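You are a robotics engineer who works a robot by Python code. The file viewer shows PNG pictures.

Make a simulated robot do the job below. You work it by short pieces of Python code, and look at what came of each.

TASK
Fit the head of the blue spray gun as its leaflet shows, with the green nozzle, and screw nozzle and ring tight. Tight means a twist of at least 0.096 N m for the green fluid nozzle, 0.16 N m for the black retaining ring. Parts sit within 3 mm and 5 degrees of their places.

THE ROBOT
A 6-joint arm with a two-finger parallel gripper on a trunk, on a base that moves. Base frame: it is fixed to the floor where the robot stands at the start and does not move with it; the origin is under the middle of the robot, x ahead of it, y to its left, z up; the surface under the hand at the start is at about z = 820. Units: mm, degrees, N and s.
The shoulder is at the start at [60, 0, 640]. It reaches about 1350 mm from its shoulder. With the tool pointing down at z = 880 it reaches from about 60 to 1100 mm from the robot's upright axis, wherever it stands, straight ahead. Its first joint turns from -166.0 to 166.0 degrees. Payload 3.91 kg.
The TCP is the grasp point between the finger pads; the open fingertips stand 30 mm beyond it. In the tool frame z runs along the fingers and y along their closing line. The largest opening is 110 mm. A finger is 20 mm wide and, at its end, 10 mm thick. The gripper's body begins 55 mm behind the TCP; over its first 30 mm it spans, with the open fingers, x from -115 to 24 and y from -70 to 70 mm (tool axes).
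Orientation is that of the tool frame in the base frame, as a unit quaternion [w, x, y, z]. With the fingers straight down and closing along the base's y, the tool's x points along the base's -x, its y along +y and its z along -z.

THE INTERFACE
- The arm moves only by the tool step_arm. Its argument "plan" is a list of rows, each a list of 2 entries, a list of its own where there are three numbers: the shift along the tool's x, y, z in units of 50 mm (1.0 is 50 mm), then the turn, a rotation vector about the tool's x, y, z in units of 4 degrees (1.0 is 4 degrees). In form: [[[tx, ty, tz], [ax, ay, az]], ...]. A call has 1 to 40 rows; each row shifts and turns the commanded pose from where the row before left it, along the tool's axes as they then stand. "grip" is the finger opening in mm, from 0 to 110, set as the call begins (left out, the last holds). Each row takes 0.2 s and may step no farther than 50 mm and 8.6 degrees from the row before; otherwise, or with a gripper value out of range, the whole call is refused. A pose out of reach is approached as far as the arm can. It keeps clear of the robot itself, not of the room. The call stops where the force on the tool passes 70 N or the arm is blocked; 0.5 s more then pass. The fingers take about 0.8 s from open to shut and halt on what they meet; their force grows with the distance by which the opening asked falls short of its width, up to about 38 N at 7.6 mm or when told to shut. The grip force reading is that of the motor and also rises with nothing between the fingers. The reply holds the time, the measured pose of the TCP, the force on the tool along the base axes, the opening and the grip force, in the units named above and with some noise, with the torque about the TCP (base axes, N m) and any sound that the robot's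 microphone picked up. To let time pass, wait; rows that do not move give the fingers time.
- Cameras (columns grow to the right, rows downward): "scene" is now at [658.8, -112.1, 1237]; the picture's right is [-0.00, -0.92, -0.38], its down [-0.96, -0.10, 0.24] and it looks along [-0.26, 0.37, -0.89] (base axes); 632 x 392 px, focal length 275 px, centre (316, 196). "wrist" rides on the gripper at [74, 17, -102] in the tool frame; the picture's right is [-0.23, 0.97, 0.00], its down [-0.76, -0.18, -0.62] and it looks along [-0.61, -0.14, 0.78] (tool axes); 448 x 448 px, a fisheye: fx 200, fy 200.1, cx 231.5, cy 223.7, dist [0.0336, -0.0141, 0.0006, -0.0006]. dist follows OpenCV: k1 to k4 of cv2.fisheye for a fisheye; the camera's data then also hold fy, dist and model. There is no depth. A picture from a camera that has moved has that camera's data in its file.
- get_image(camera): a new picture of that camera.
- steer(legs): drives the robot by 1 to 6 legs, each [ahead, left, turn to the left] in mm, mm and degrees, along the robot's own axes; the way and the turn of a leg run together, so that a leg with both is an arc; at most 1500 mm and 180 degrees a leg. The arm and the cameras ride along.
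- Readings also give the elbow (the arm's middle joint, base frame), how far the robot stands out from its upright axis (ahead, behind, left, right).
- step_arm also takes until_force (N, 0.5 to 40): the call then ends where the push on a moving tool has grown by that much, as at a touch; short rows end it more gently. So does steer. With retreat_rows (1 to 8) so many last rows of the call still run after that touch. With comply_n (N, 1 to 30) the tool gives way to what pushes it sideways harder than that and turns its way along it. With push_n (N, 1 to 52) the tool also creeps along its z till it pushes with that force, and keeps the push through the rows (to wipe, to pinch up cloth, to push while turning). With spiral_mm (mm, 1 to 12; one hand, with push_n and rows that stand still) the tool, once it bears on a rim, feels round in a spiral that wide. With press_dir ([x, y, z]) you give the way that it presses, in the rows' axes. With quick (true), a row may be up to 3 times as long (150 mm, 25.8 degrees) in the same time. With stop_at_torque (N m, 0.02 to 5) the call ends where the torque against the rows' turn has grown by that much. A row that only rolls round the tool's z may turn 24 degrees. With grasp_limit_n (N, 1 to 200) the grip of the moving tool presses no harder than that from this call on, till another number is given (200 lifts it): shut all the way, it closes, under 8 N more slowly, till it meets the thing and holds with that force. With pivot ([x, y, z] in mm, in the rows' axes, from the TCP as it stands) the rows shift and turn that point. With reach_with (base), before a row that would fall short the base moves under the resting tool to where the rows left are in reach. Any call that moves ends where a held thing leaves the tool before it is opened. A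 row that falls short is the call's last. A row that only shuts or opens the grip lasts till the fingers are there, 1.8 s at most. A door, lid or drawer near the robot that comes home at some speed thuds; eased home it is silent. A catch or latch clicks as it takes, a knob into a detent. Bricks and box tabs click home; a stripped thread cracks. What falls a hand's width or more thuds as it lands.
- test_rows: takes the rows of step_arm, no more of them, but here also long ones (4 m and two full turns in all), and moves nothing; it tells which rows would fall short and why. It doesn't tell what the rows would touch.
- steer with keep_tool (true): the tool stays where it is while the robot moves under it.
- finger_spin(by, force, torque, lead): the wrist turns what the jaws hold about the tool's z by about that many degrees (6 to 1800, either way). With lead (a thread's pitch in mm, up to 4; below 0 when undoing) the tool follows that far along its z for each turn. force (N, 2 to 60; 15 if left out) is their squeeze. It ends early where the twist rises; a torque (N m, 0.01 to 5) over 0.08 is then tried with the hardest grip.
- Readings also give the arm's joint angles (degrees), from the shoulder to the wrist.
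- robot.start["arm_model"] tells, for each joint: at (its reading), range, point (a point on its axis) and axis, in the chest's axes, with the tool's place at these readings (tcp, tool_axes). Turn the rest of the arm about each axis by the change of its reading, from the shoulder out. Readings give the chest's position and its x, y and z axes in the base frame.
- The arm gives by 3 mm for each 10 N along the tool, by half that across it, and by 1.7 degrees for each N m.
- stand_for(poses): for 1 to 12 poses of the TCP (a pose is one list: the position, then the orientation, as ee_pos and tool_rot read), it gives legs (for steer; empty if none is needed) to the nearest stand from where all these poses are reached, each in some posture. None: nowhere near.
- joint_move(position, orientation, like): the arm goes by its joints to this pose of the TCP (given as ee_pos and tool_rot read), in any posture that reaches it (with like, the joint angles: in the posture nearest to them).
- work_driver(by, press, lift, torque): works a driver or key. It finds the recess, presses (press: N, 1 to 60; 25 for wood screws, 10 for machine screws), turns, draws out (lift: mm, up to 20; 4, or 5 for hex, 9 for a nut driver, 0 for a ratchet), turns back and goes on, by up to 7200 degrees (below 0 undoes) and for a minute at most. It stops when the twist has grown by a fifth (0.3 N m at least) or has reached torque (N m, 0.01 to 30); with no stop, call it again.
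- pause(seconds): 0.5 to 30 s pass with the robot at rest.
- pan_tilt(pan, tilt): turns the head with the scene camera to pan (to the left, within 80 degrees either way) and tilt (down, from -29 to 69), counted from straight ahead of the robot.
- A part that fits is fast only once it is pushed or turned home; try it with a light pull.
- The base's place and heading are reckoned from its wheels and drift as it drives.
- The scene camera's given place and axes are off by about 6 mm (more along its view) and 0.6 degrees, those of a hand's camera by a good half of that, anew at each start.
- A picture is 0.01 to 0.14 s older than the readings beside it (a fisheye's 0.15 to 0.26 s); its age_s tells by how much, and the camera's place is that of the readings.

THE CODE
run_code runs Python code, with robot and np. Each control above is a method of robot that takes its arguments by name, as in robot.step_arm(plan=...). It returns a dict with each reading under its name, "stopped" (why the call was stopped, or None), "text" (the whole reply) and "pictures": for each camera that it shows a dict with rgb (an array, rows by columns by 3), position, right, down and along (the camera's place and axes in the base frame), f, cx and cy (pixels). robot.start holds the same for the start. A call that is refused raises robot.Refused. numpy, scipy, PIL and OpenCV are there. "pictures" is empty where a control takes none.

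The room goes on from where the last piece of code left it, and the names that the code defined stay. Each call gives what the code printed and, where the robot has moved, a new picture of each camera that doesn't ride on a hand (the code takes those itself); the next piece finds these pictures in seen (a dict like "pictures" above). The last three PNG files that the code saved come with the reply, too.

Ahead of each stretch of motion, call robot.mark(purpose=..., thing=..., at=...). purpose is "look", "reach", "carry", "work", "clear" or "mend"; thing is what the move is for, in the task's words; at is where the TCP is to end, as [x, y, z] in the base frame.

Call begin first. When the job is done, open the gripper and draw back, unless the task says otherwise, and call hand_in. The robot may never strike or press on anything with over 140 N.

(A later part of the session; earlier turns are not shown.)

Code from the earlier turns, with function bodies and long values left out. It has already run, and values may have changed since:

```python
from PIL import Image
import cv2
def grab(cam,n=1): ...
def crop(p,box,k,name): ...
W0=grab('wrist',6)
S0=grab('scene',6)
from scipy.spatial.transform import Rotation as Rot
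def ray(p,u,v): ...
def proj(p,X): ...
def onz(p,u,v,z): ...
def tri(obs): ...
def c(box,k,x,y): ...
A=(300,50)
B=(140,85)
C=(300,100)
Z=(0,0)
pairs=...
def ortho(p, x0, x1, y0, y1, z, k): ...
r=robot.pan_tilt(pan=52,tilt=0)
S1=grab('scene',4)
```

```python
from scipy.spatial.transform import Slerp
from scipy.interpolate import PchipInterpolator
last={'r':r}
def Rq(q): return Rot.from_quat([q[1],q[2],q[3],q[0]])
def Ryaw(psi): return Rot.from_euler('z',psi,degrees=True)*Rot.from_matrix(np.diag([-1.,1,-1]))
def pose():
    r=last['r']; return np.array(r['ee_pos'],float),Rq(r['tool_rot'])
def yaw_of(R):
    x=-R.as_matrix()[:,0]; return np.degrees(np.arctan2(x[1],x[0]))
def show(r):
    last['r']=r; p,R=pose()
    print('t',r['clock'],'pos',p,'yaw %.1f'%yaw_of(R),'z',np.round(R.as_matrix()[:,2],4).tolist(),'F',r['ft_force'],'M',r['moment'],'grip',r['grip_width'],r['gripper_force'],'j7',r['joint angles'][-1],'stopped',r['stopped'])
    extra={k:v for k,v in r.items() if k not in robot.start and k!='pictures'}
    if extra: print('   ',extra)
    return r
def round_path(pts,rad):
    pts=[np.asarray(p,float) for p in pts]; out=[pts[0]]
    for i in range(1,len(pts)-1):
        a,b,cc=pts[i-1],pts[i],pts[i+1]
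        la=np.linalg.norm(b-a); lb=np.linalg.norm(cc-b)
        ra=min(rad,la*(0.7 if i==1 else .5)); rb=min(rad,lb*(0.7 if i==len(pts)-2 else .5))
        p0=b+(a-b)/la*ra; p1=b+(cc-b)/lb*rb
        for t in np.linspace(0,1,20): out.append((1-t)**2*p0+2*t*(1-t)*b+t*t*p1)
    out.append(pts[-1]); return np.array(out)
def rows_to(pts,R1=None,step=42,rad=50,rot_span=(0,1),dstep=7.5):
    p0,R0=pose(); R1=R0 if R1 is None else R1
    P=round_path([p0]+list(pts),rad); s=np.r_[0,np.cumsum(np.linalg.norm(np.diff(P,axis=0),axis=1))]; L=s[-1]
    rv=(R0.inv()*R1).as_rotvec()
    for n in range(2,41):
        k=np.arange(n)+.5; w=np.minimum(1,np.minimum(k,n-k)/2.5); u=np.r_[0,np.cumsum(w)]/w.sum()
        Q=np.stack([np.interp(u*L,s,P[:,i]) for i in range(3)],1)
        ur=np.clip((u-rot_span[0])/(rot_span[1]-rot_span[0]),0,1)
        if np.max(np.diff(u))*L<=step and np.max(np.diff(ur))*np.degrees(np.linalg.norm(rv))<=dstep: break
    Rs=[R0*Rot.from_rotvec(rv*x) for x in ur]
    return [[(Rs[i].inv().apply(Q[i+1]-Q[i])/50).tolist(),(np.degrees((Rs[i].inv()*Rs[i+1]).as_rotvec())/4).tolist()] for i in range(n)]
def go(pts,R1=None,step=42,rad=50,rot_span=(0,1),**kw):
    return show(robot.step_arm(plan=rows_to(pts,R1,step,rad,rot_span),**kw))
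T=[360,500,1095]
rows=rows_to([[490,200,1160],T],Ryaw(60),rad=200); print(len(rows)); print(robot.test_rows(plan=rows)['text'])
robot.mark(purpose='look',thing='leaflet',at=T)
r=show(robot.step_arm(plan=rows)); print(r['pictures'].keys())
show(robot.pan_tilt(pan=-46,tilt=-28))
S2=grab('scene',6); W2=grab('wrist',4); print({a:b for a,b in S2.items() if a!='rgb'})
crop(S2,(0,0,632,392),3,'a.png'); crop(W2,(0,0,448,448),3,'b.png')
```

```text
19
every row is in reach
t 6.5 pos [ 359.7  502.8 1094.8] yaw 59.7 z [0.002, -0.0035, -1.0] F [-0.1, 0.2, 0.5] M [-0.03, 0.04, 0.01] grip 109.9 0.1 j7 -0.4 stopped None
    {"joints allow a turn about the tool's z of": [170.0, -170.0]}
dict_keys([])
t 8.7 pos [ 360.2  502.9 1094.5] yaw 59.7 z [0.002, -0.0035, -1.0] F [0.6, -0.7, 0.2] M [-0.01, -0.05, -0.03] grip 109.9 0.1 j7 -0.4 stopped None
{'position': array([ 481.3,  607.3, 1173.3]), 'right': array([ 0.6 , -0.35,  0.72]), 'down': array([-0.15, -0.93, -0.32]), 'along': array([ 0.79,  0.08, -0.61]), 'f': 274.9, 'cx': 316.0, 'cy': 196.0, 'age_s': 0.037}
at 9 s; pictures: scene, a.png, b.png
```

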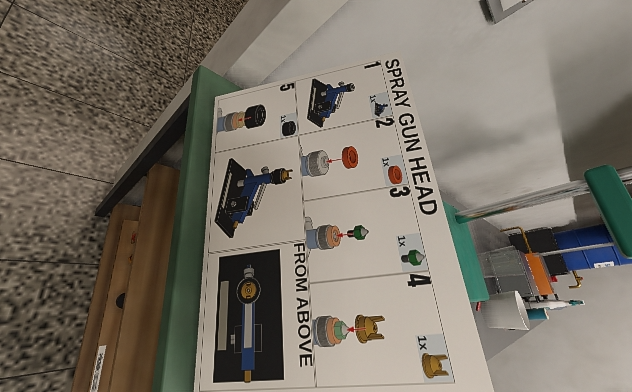

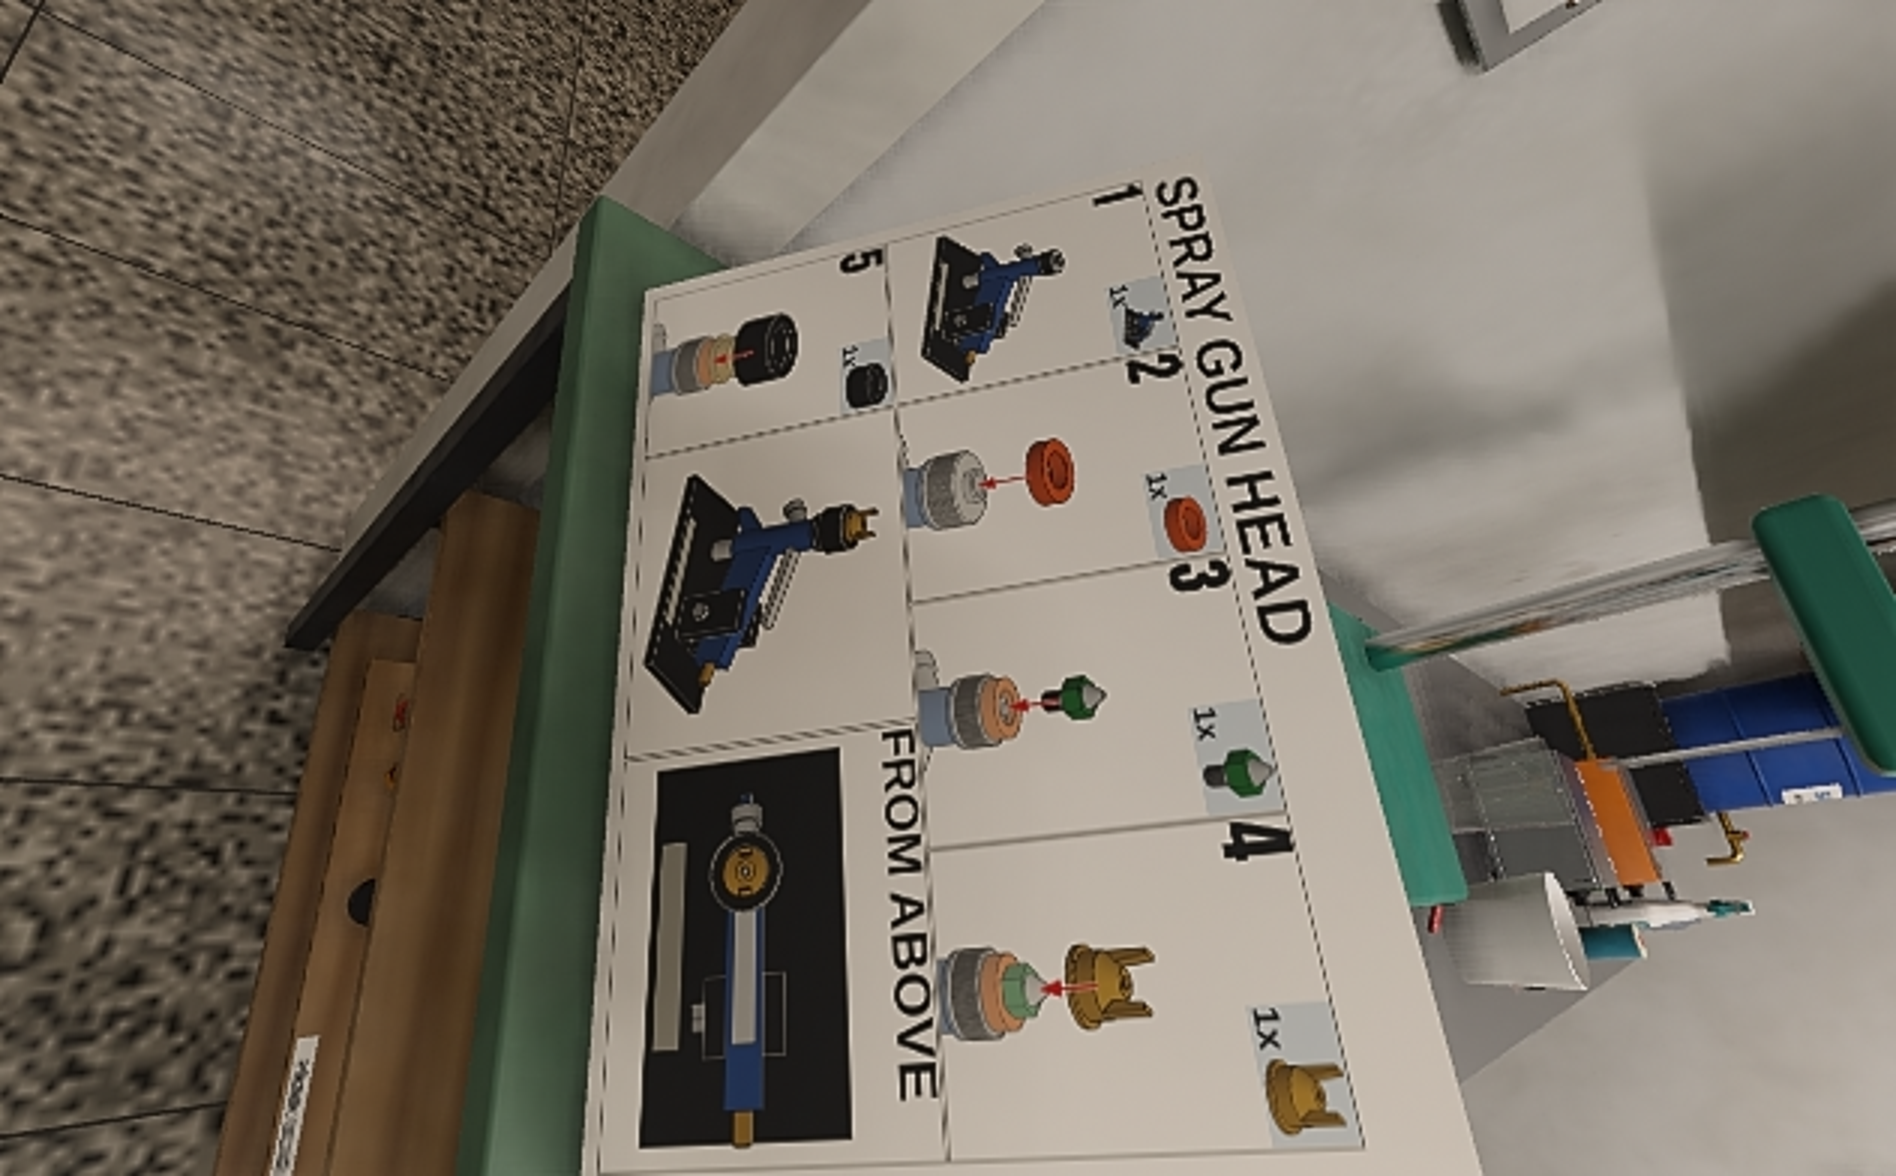

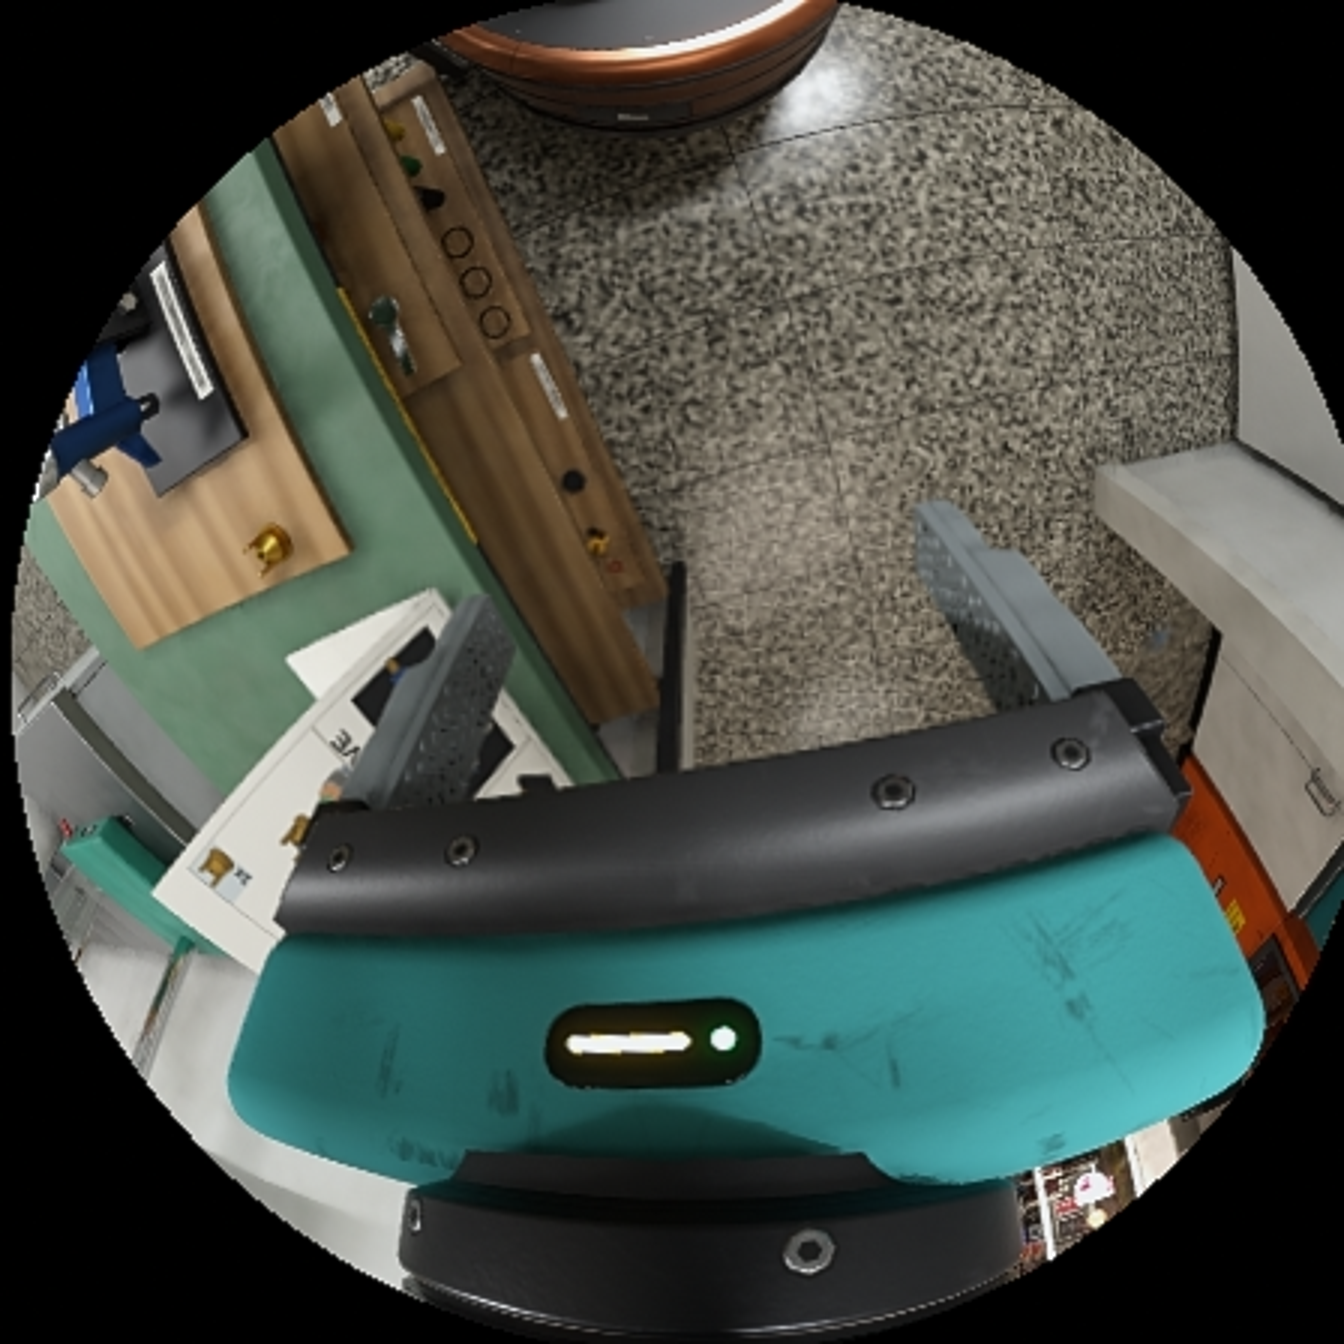

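```python
src=np.float32([c(Z,3,1142,180),c(Z,3,1365,1148),c(Z,3,598,1174),c(Z,3,655,298)])
k=4.5; dst=np.float32([[10,35],[425,35],[425,300],[10,300]])*k
H=cv2.getPerspectiveTransform(src,dst)
L=cv2.warpPerspective(S2['rgb'],H,(int(435*k),int(312*k)),flags=cv2.INTER_CUBIC); Image.fromarray(L).save('a.png')
crop(S2,(205,240,295,390),10,'b.png').rotate(90,expand=True).save('b.png')
crop(S2,(295,135,430,280),10,'c.png').rotate(90,expand=True).save('c.png')
```

```text
at 9 s; pictures: a.png, b.png, c.png
```

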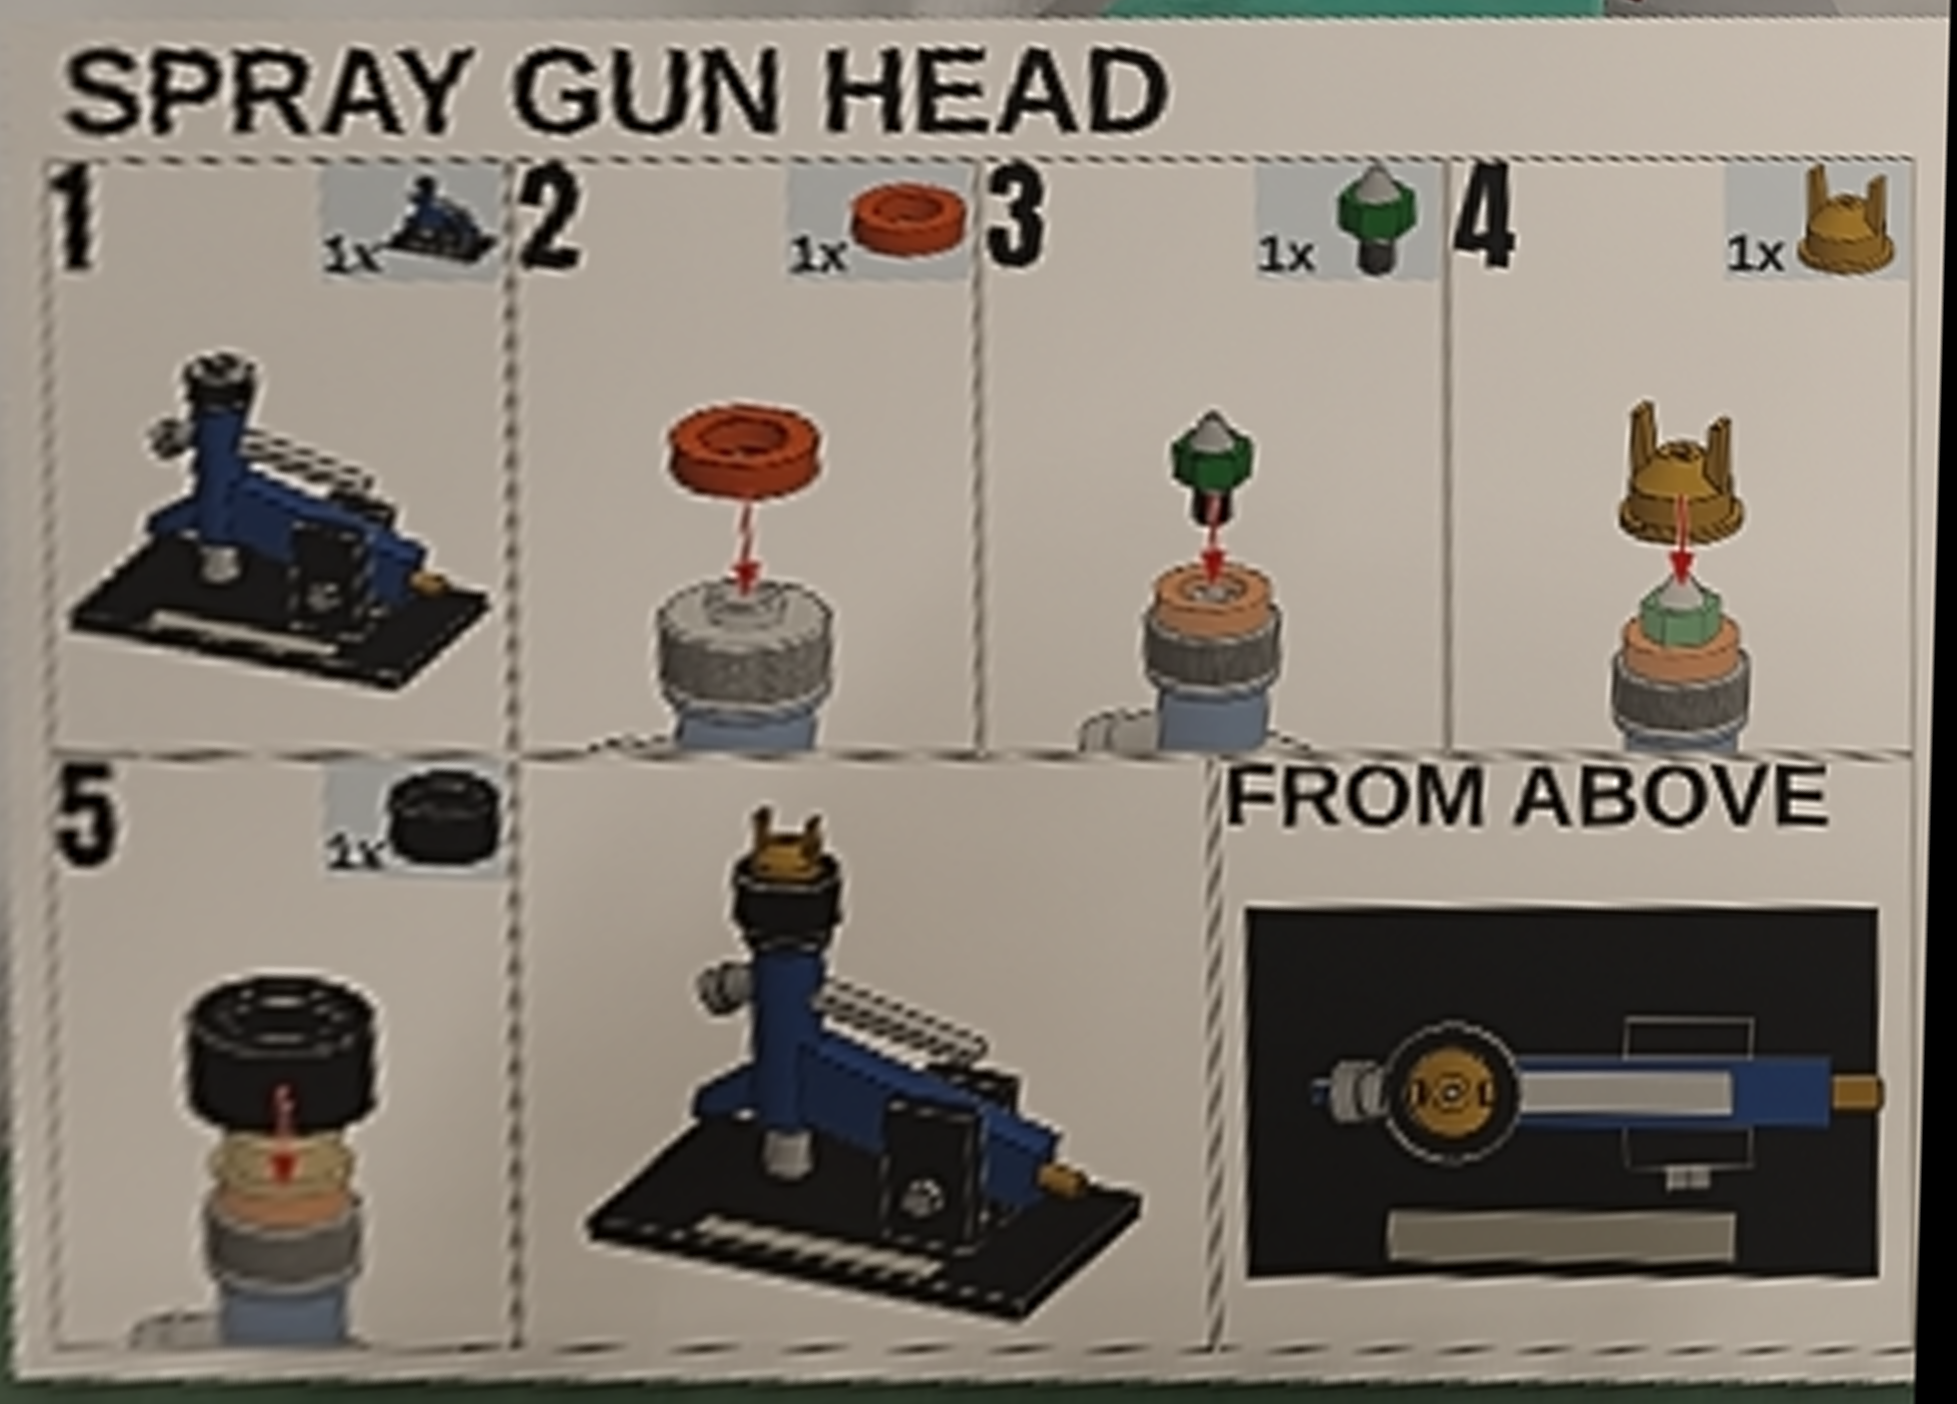

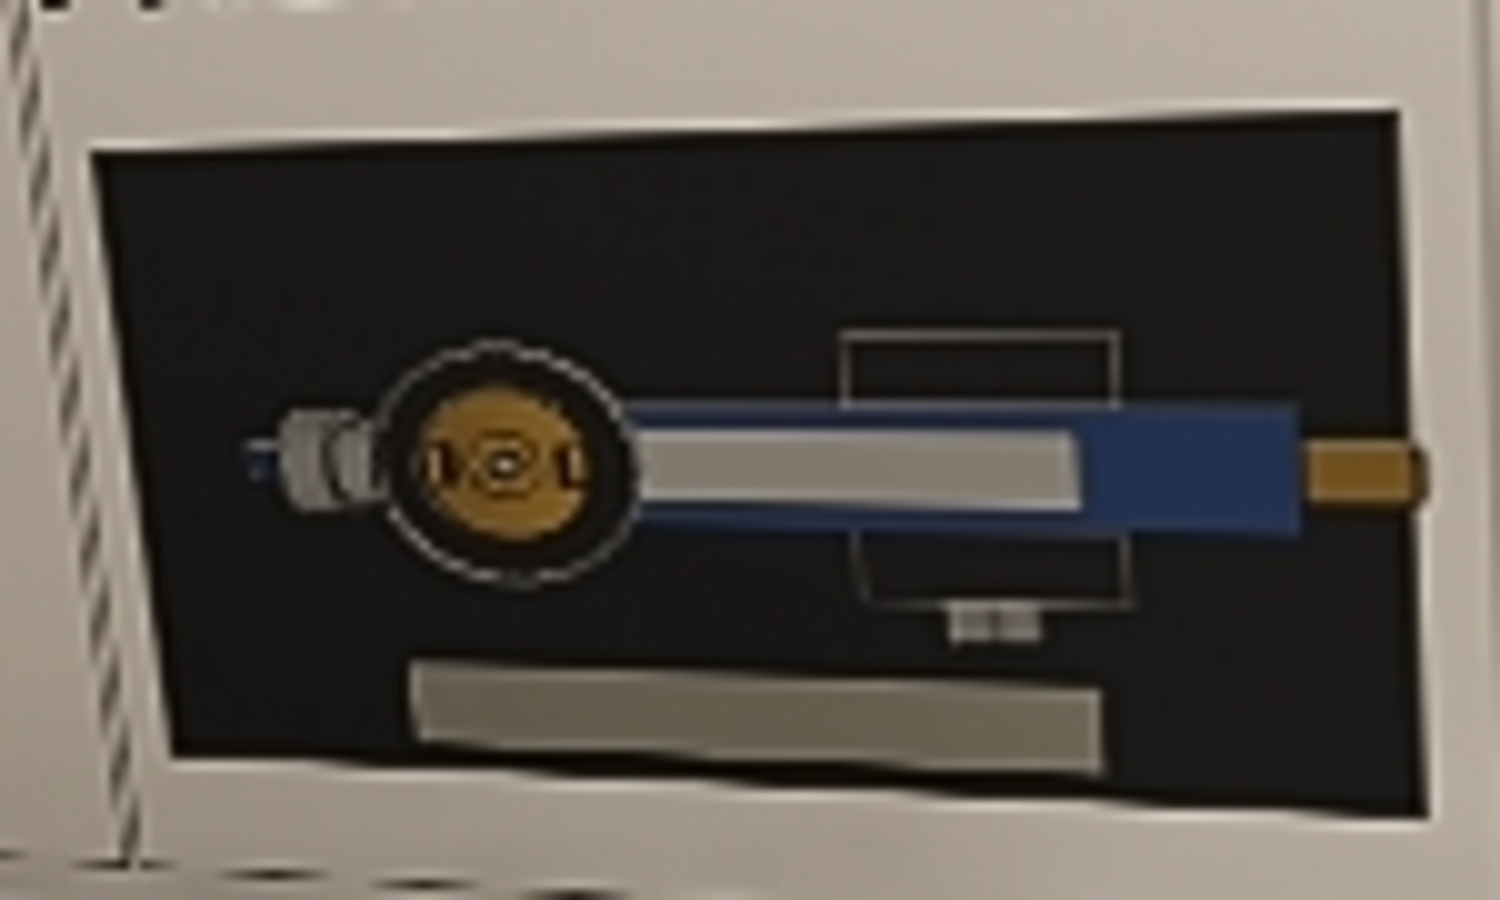

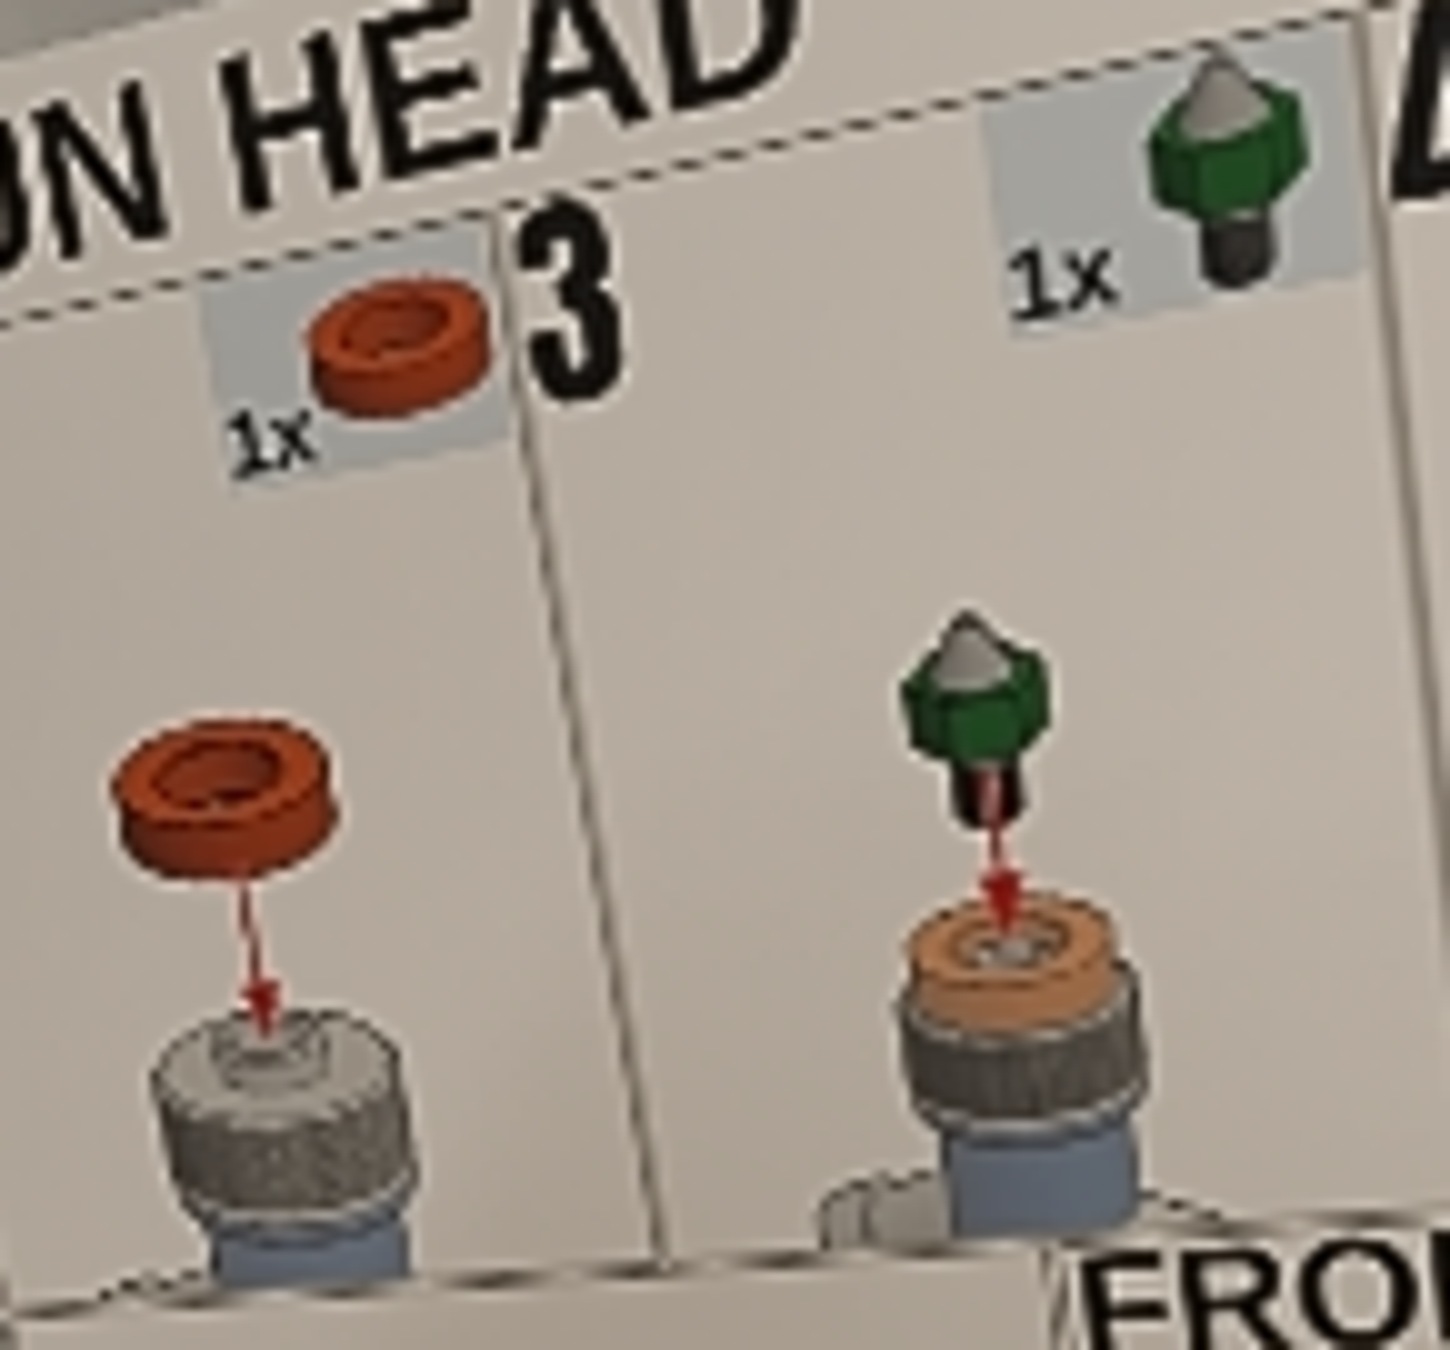

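```python
robot.mark(purpose='look',thing='orange ring',at=[360,503,1095])
show(robot.pan_tilt(pan=0,tilt=28))
V={}
def snap(n,k=6):
    p,R=pose(); V[n]={'s':grab('scene',k),'w':grab('wrist',k),'p':p,'R':R,'g':last['r']['grip_width']}
    for cam in 'sw':
        q=V[n][cam]; print(cam,'in tool',R.inv().apply(q['position']-p),R.inv().apply(q['along']).round(4).tolist())
    crop(V[n]['s'],(0,0,632,392),3,'a.png'); crop(V[n]['w'],(60,0,400,280),5,'b.png')
robot.mark(purpose='reach',thing='orange ring',at=[609,-140,852])
go([[560,215,1060]],Ryaw(60),grip=56)
snap('pass')
```

```text
t 10.3 pos [ 360.2  502.9 1094.5] yaw 59.7 z [0.002, -0.0035, -1.0] F [-0.6, -1.0, -0.9] M [0.0, -0.03, 0.01] grip 109.9 0.0 j7 -0.4 stopped None
t 13.1 pos [ 560.6  216.3 1060.1] yaw 60.2 z [0.002, -0.0035, -1.0] F [0.3, 0.9, 0.6] M [-0.01, -0.01, 0.0] grip 56.0 0.0 j7 -36.8 stopped None
    {"joints allow a turn about the tool's z of": [210.0, -130.0]}
s in tool [-61.42  -0.59 -34.42] [0.4687, -0.0006, 0.8833]
w in tool [  75.12   14.88 -103.1 ] [-0.6075, -0.1397, 0.782]
at 13 s; pictures: scene, a.png, b.png
```

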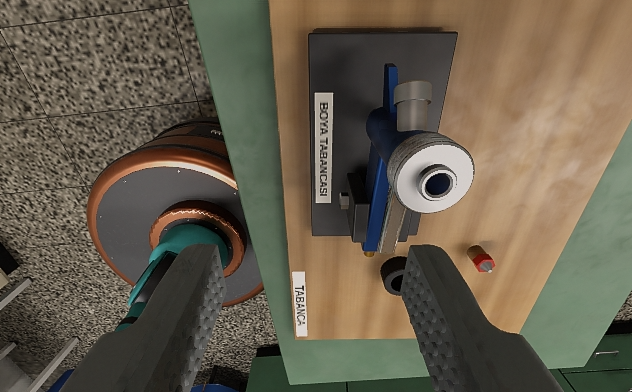

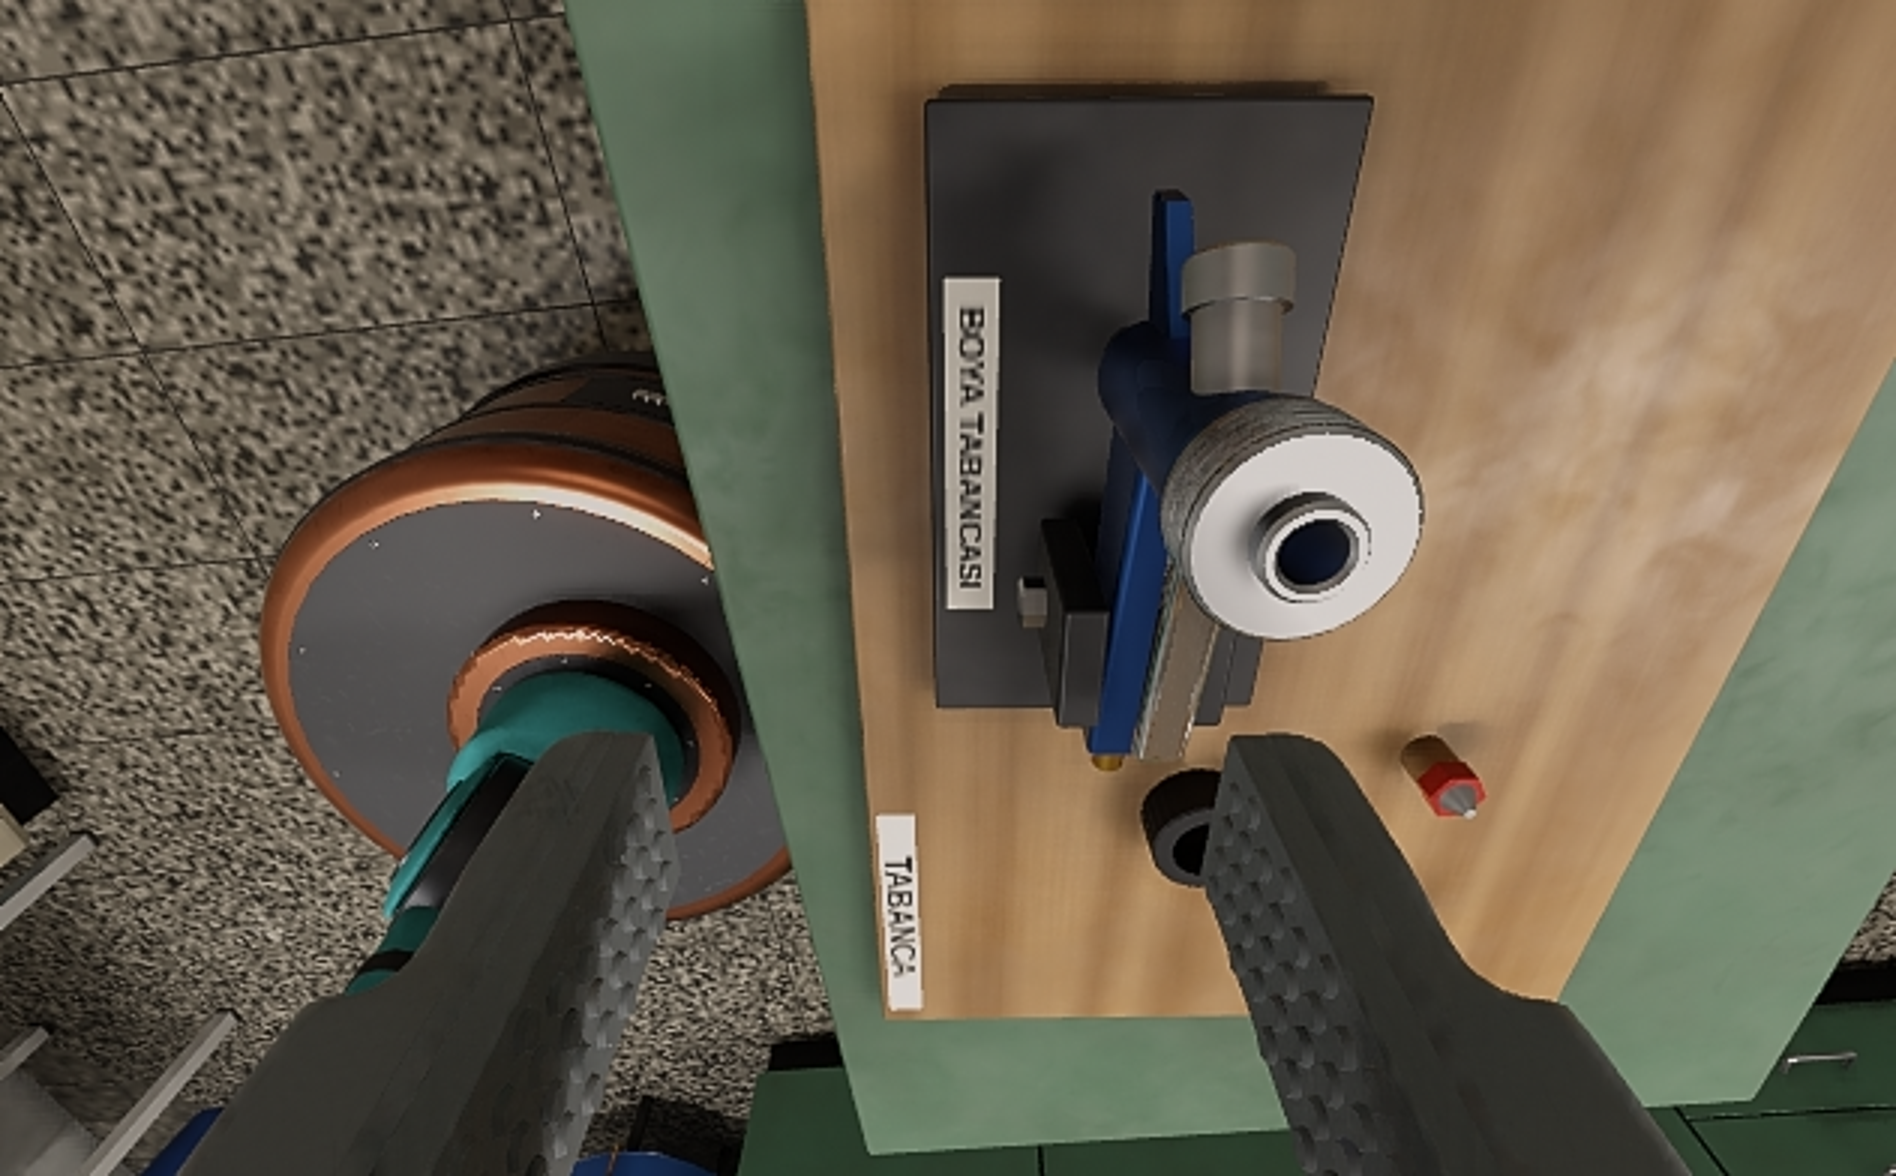

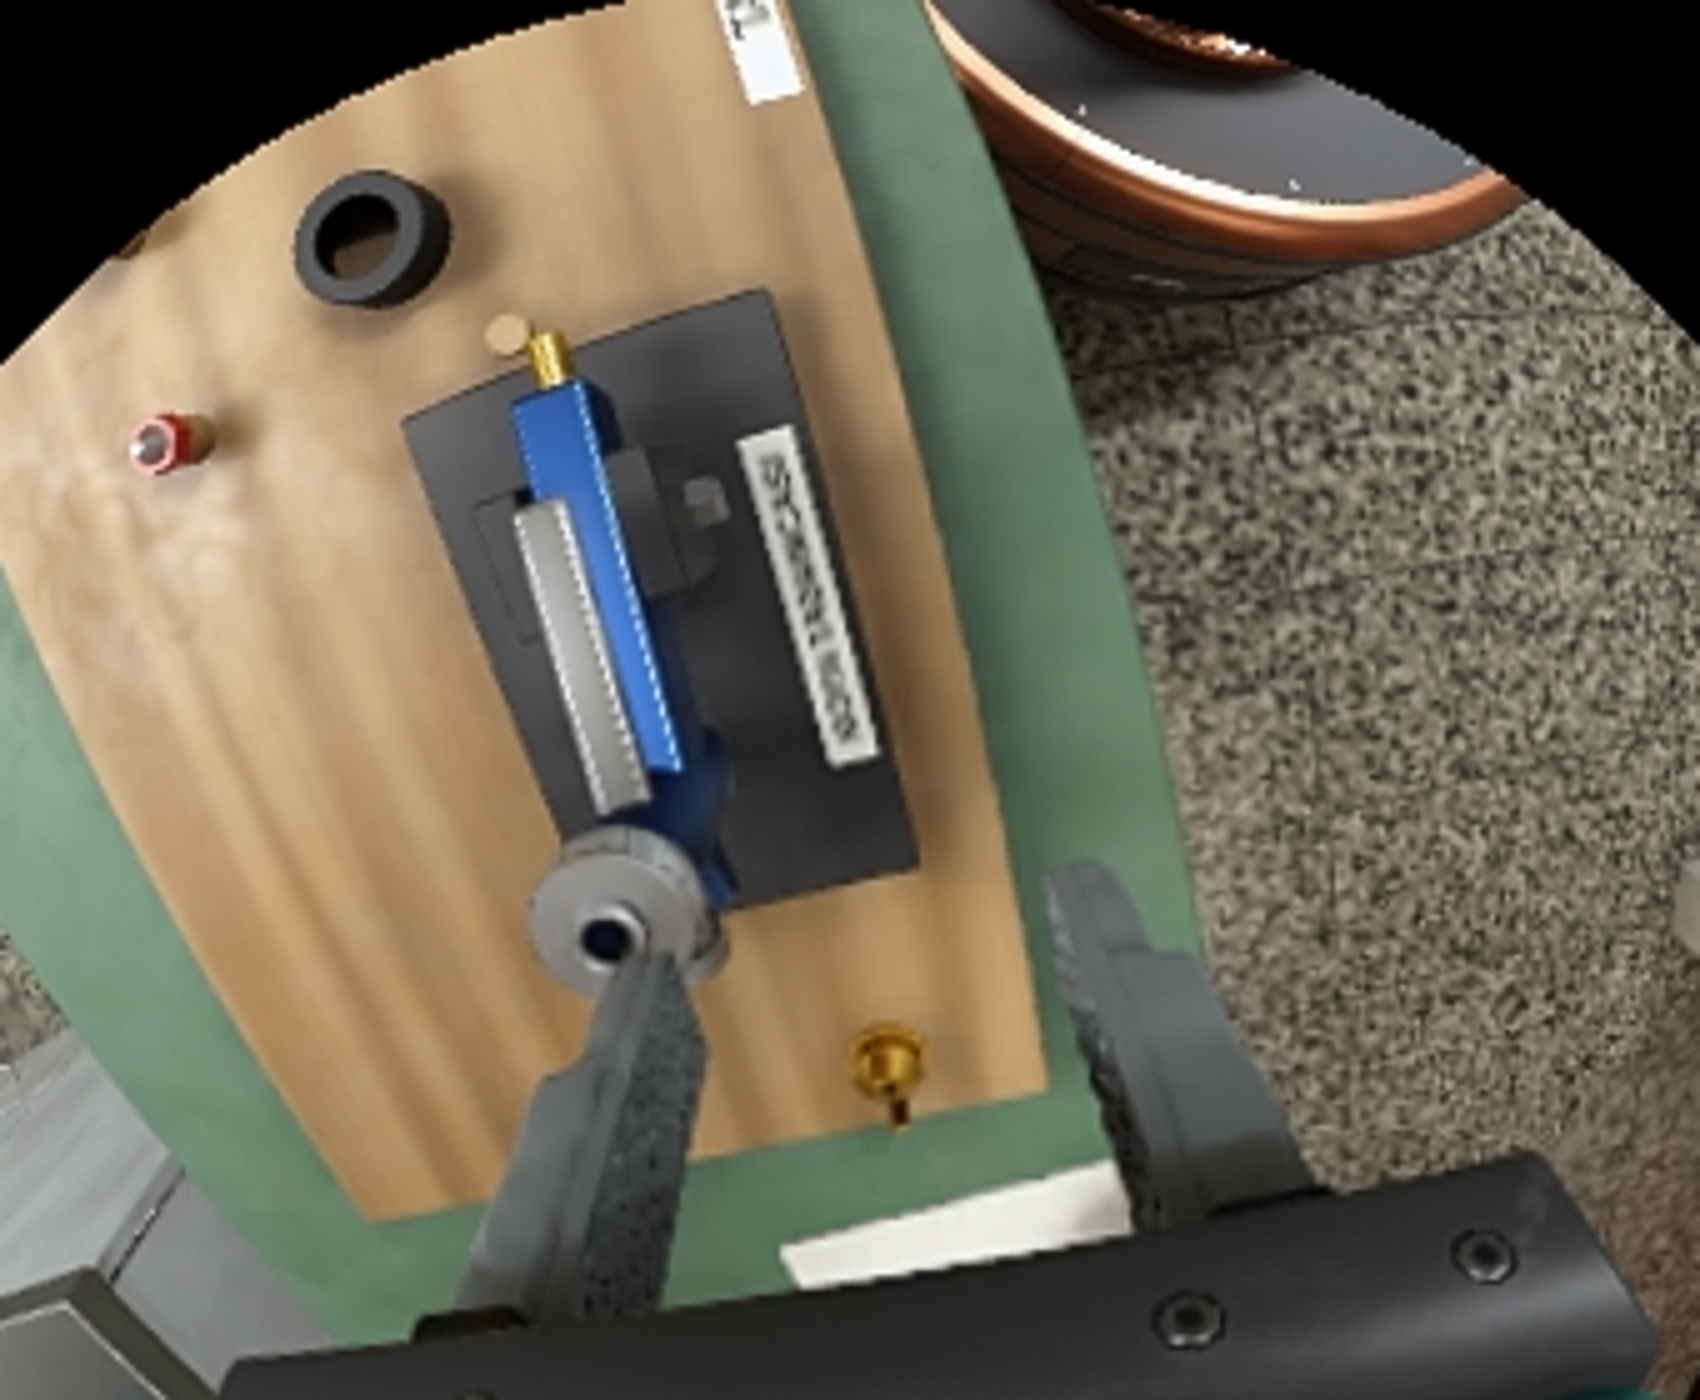

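```python
print(V['pass']['w']['position'],V['pass']['s']['position'])
r=show(robot.pause(seconds=0.5)); print(r['text'])
for i in range(3):
    q=grab('wrist'); p,R=pose(); print(q['position'],q['along'].tolist(),R.inv().apply(q['position']-p))
print(W2['position'],Rq([0,-.5,.866,0]).inv().apply(W2['position']-np.array([360.2,502.9,1094.5])))
crop(V['pass']['s'],(380,120,490,225),12,'a.png'); crop(V['pass']['w'],(155,155,215,210),20,'b.png')
print(tri([(V['pass']['s'],*c(Z,3,1316,553)),(V['pass']['w'],*c((60,0),5,606,939))]))
```

```text
[ 510.1  158.9 1163.3] [ 591.6  269.4 1094.4]
t 13.6 pos [ 560.8  216.4 1060. ] yaw 60.2 z [0.0013, -0.0062, -1.0] F [0.0, -0.4, -0.3] M [-0.04, 0.02, -0.02] grip 56.0 0.0 j7 -36.8 stopped None
    {'mean force': [-0.28, 0.56, 0.1]}
clock: 13.6
ee_pos: [560.8, 216.4, 1060.0]
tool_rot: [-0.001, -0.501, 0.865, -0.003]
ft_force: [0.0, -0.4, -0.3]
mean force: [-0.28, 0.56, 0.1]
moment: [-0.04, 0.02, -0.02]
grip_width: 56.0
gripper_force: 0.0
joint angles: [-23.4, -5.0, 0.0, 96.4, -0.3, 88.5, -36.8]
elbow: [53.2, -1.7, 1236.4]
robot x, y, heading: [2.6, 0.6, 0.3]
stands out: [645.0, 305.0, 329.0, 305.0]
chest position: [61.4, 0.0, 639.1]
chest axes: [[1.0, -0.0001, -0.0025], [0.0001, 1.0, -0.0007], [0.0025, 0.0007, 1.0]]
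head pan, tilt: [0.0, 27.9]
[ 510.3  159.1 1163.2] [0.4254, 0.454, -0.7829] [  75.32   14.86 -102.91]
[ 510.3  159.1 1163.2] [0.4254, 0.454, -0.7829] [  75.32   14.86 -102.91]
[ 510.3  159.1 1163.2] [0.4254, 0.454, -0.7829] [  75.32   14.86 -102.91]
[ 308.2  445.7 1196.3] [  75.54   16.44 -101.8 ]
(array([614.4 , 193.52, 980.62]), [0.887075413419373, 0.8870754134196288])
at 14 s; pictures: scene, a.png, b.png
```

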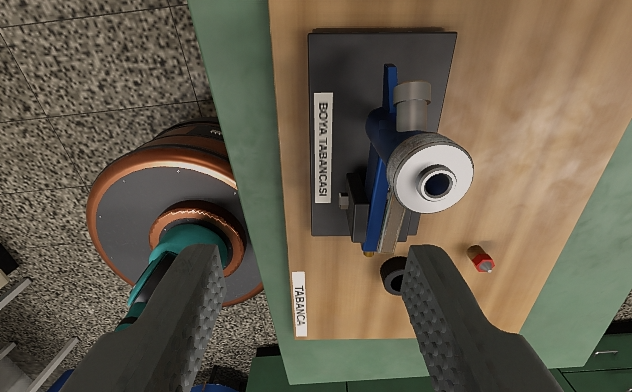

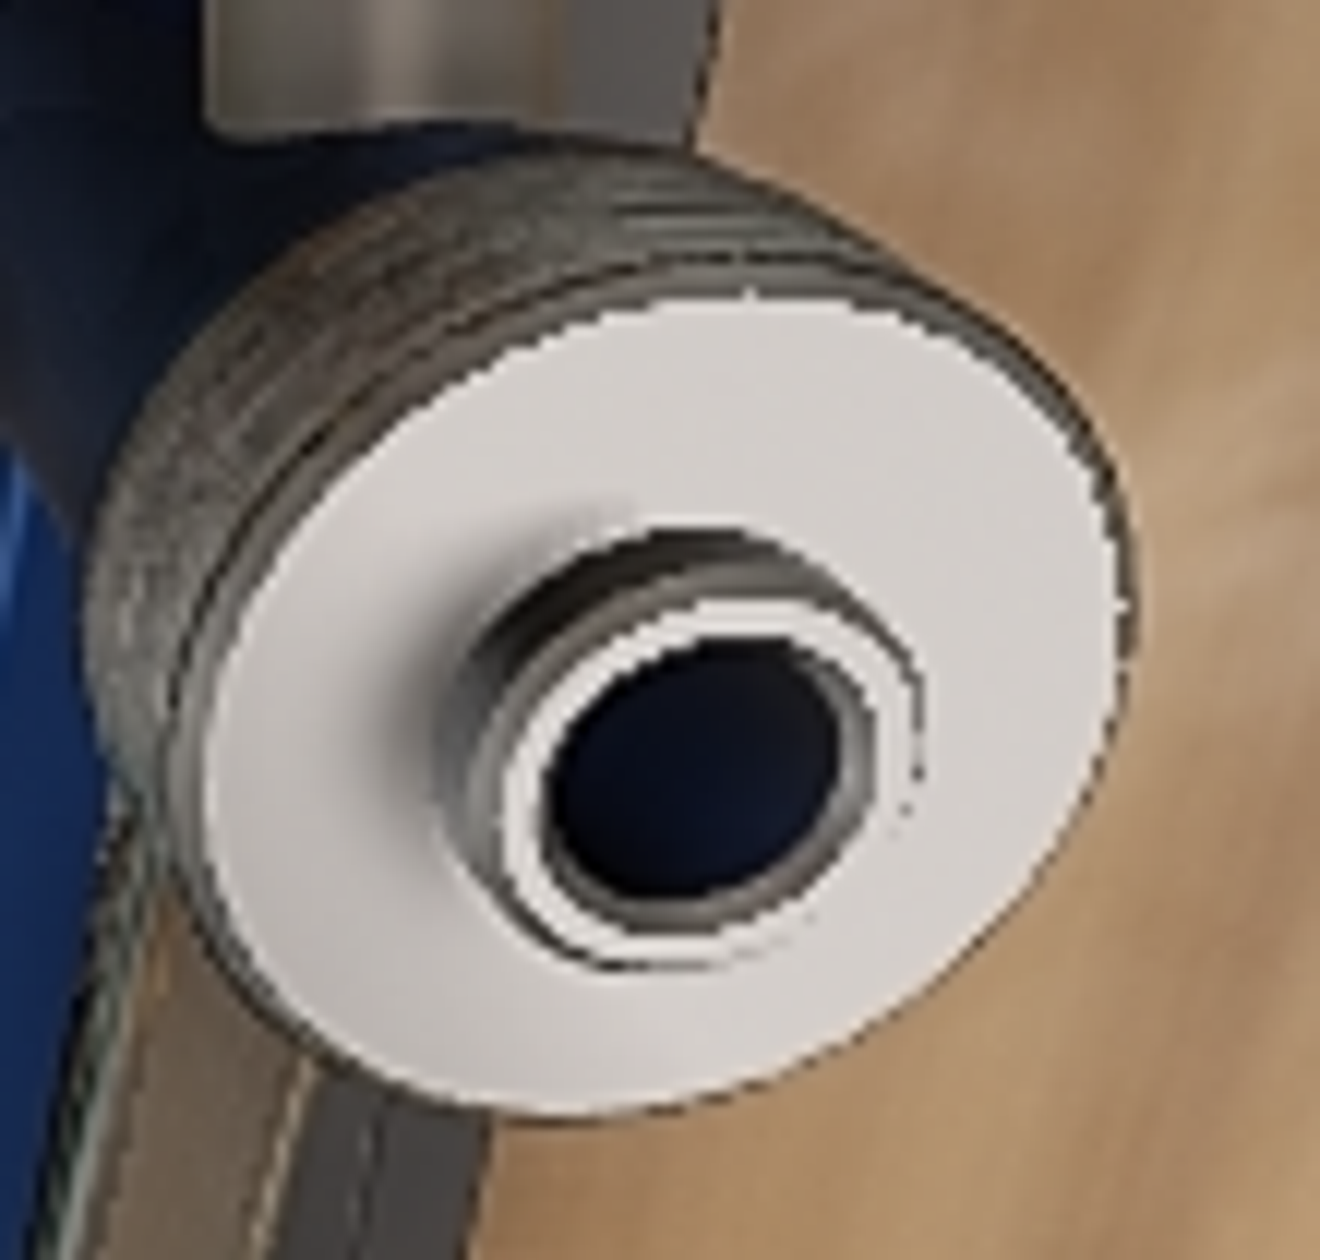

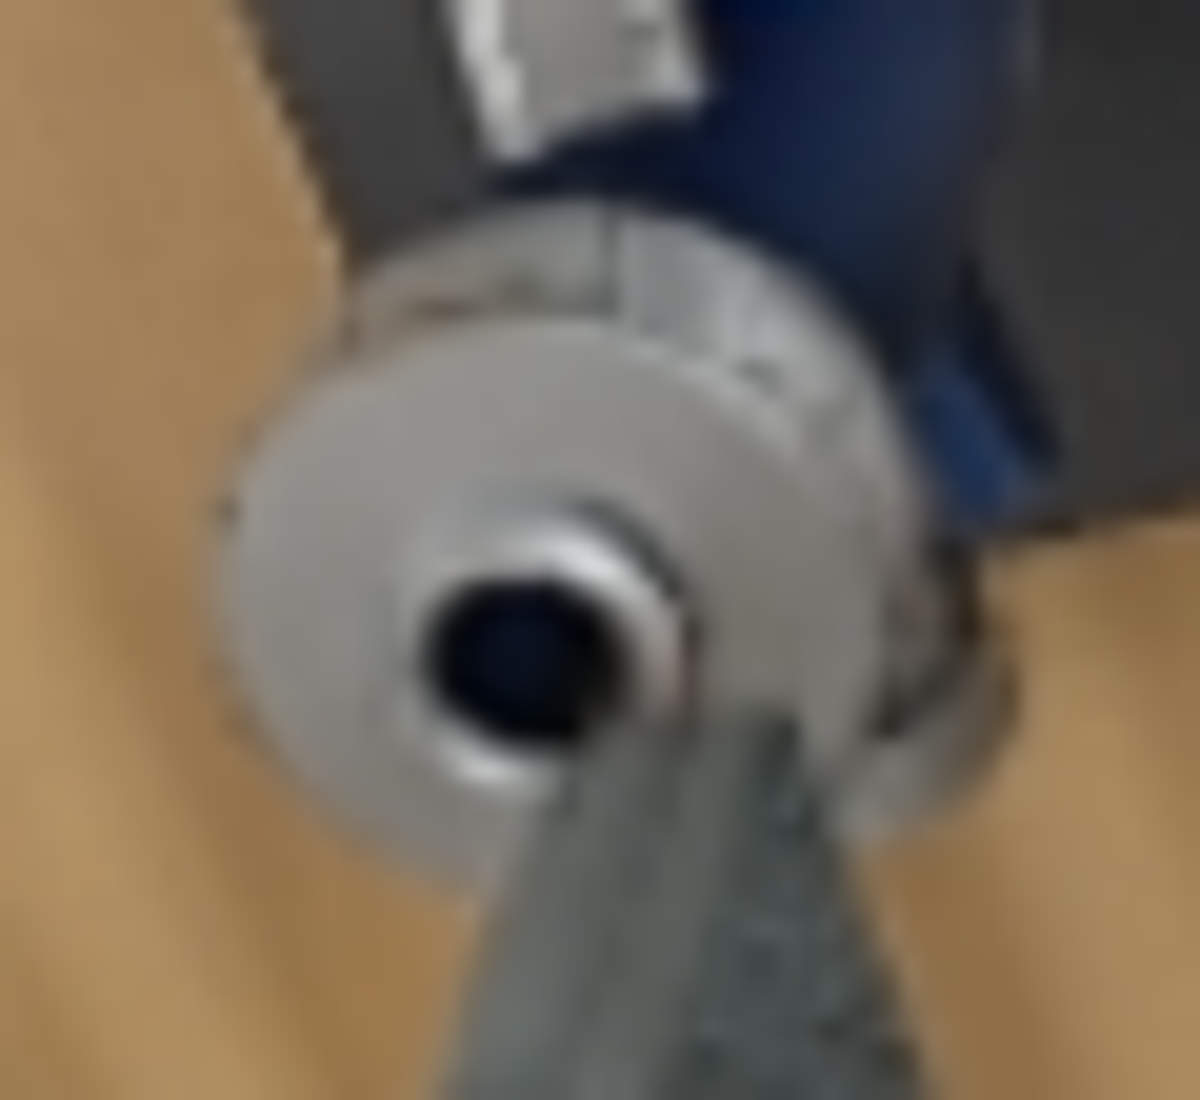

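```python
robot.mark(purpose='reach',thing='orange ring',at=[609,-140,852])
go([[604,-110,1020],[609,-140,905]],Ryaw(60),rad=120)
snap('o1')
```

```text
t 17.4 pos [ 610.2 -139.9  903.7] yaw 60.2 z [-0.003, 0.0052, -1.0] F [0.4, 0.8, 0.4] M [0.04, 0.0, -0.02] grip 56.0 0.0 j7 -74.7 stopped None
    {"joints allow a turn about the tool's z of": [240.0, -90.0]}
s in tool [-61.52   0.02 -33.12] [0.468, -0.0023, 0.8837]
w in tool [  74.96   16.38 -101.64] [-0.6074, -0.1432, 0.7814]
at 17 s; pictures: scene, a.png, b.png
```

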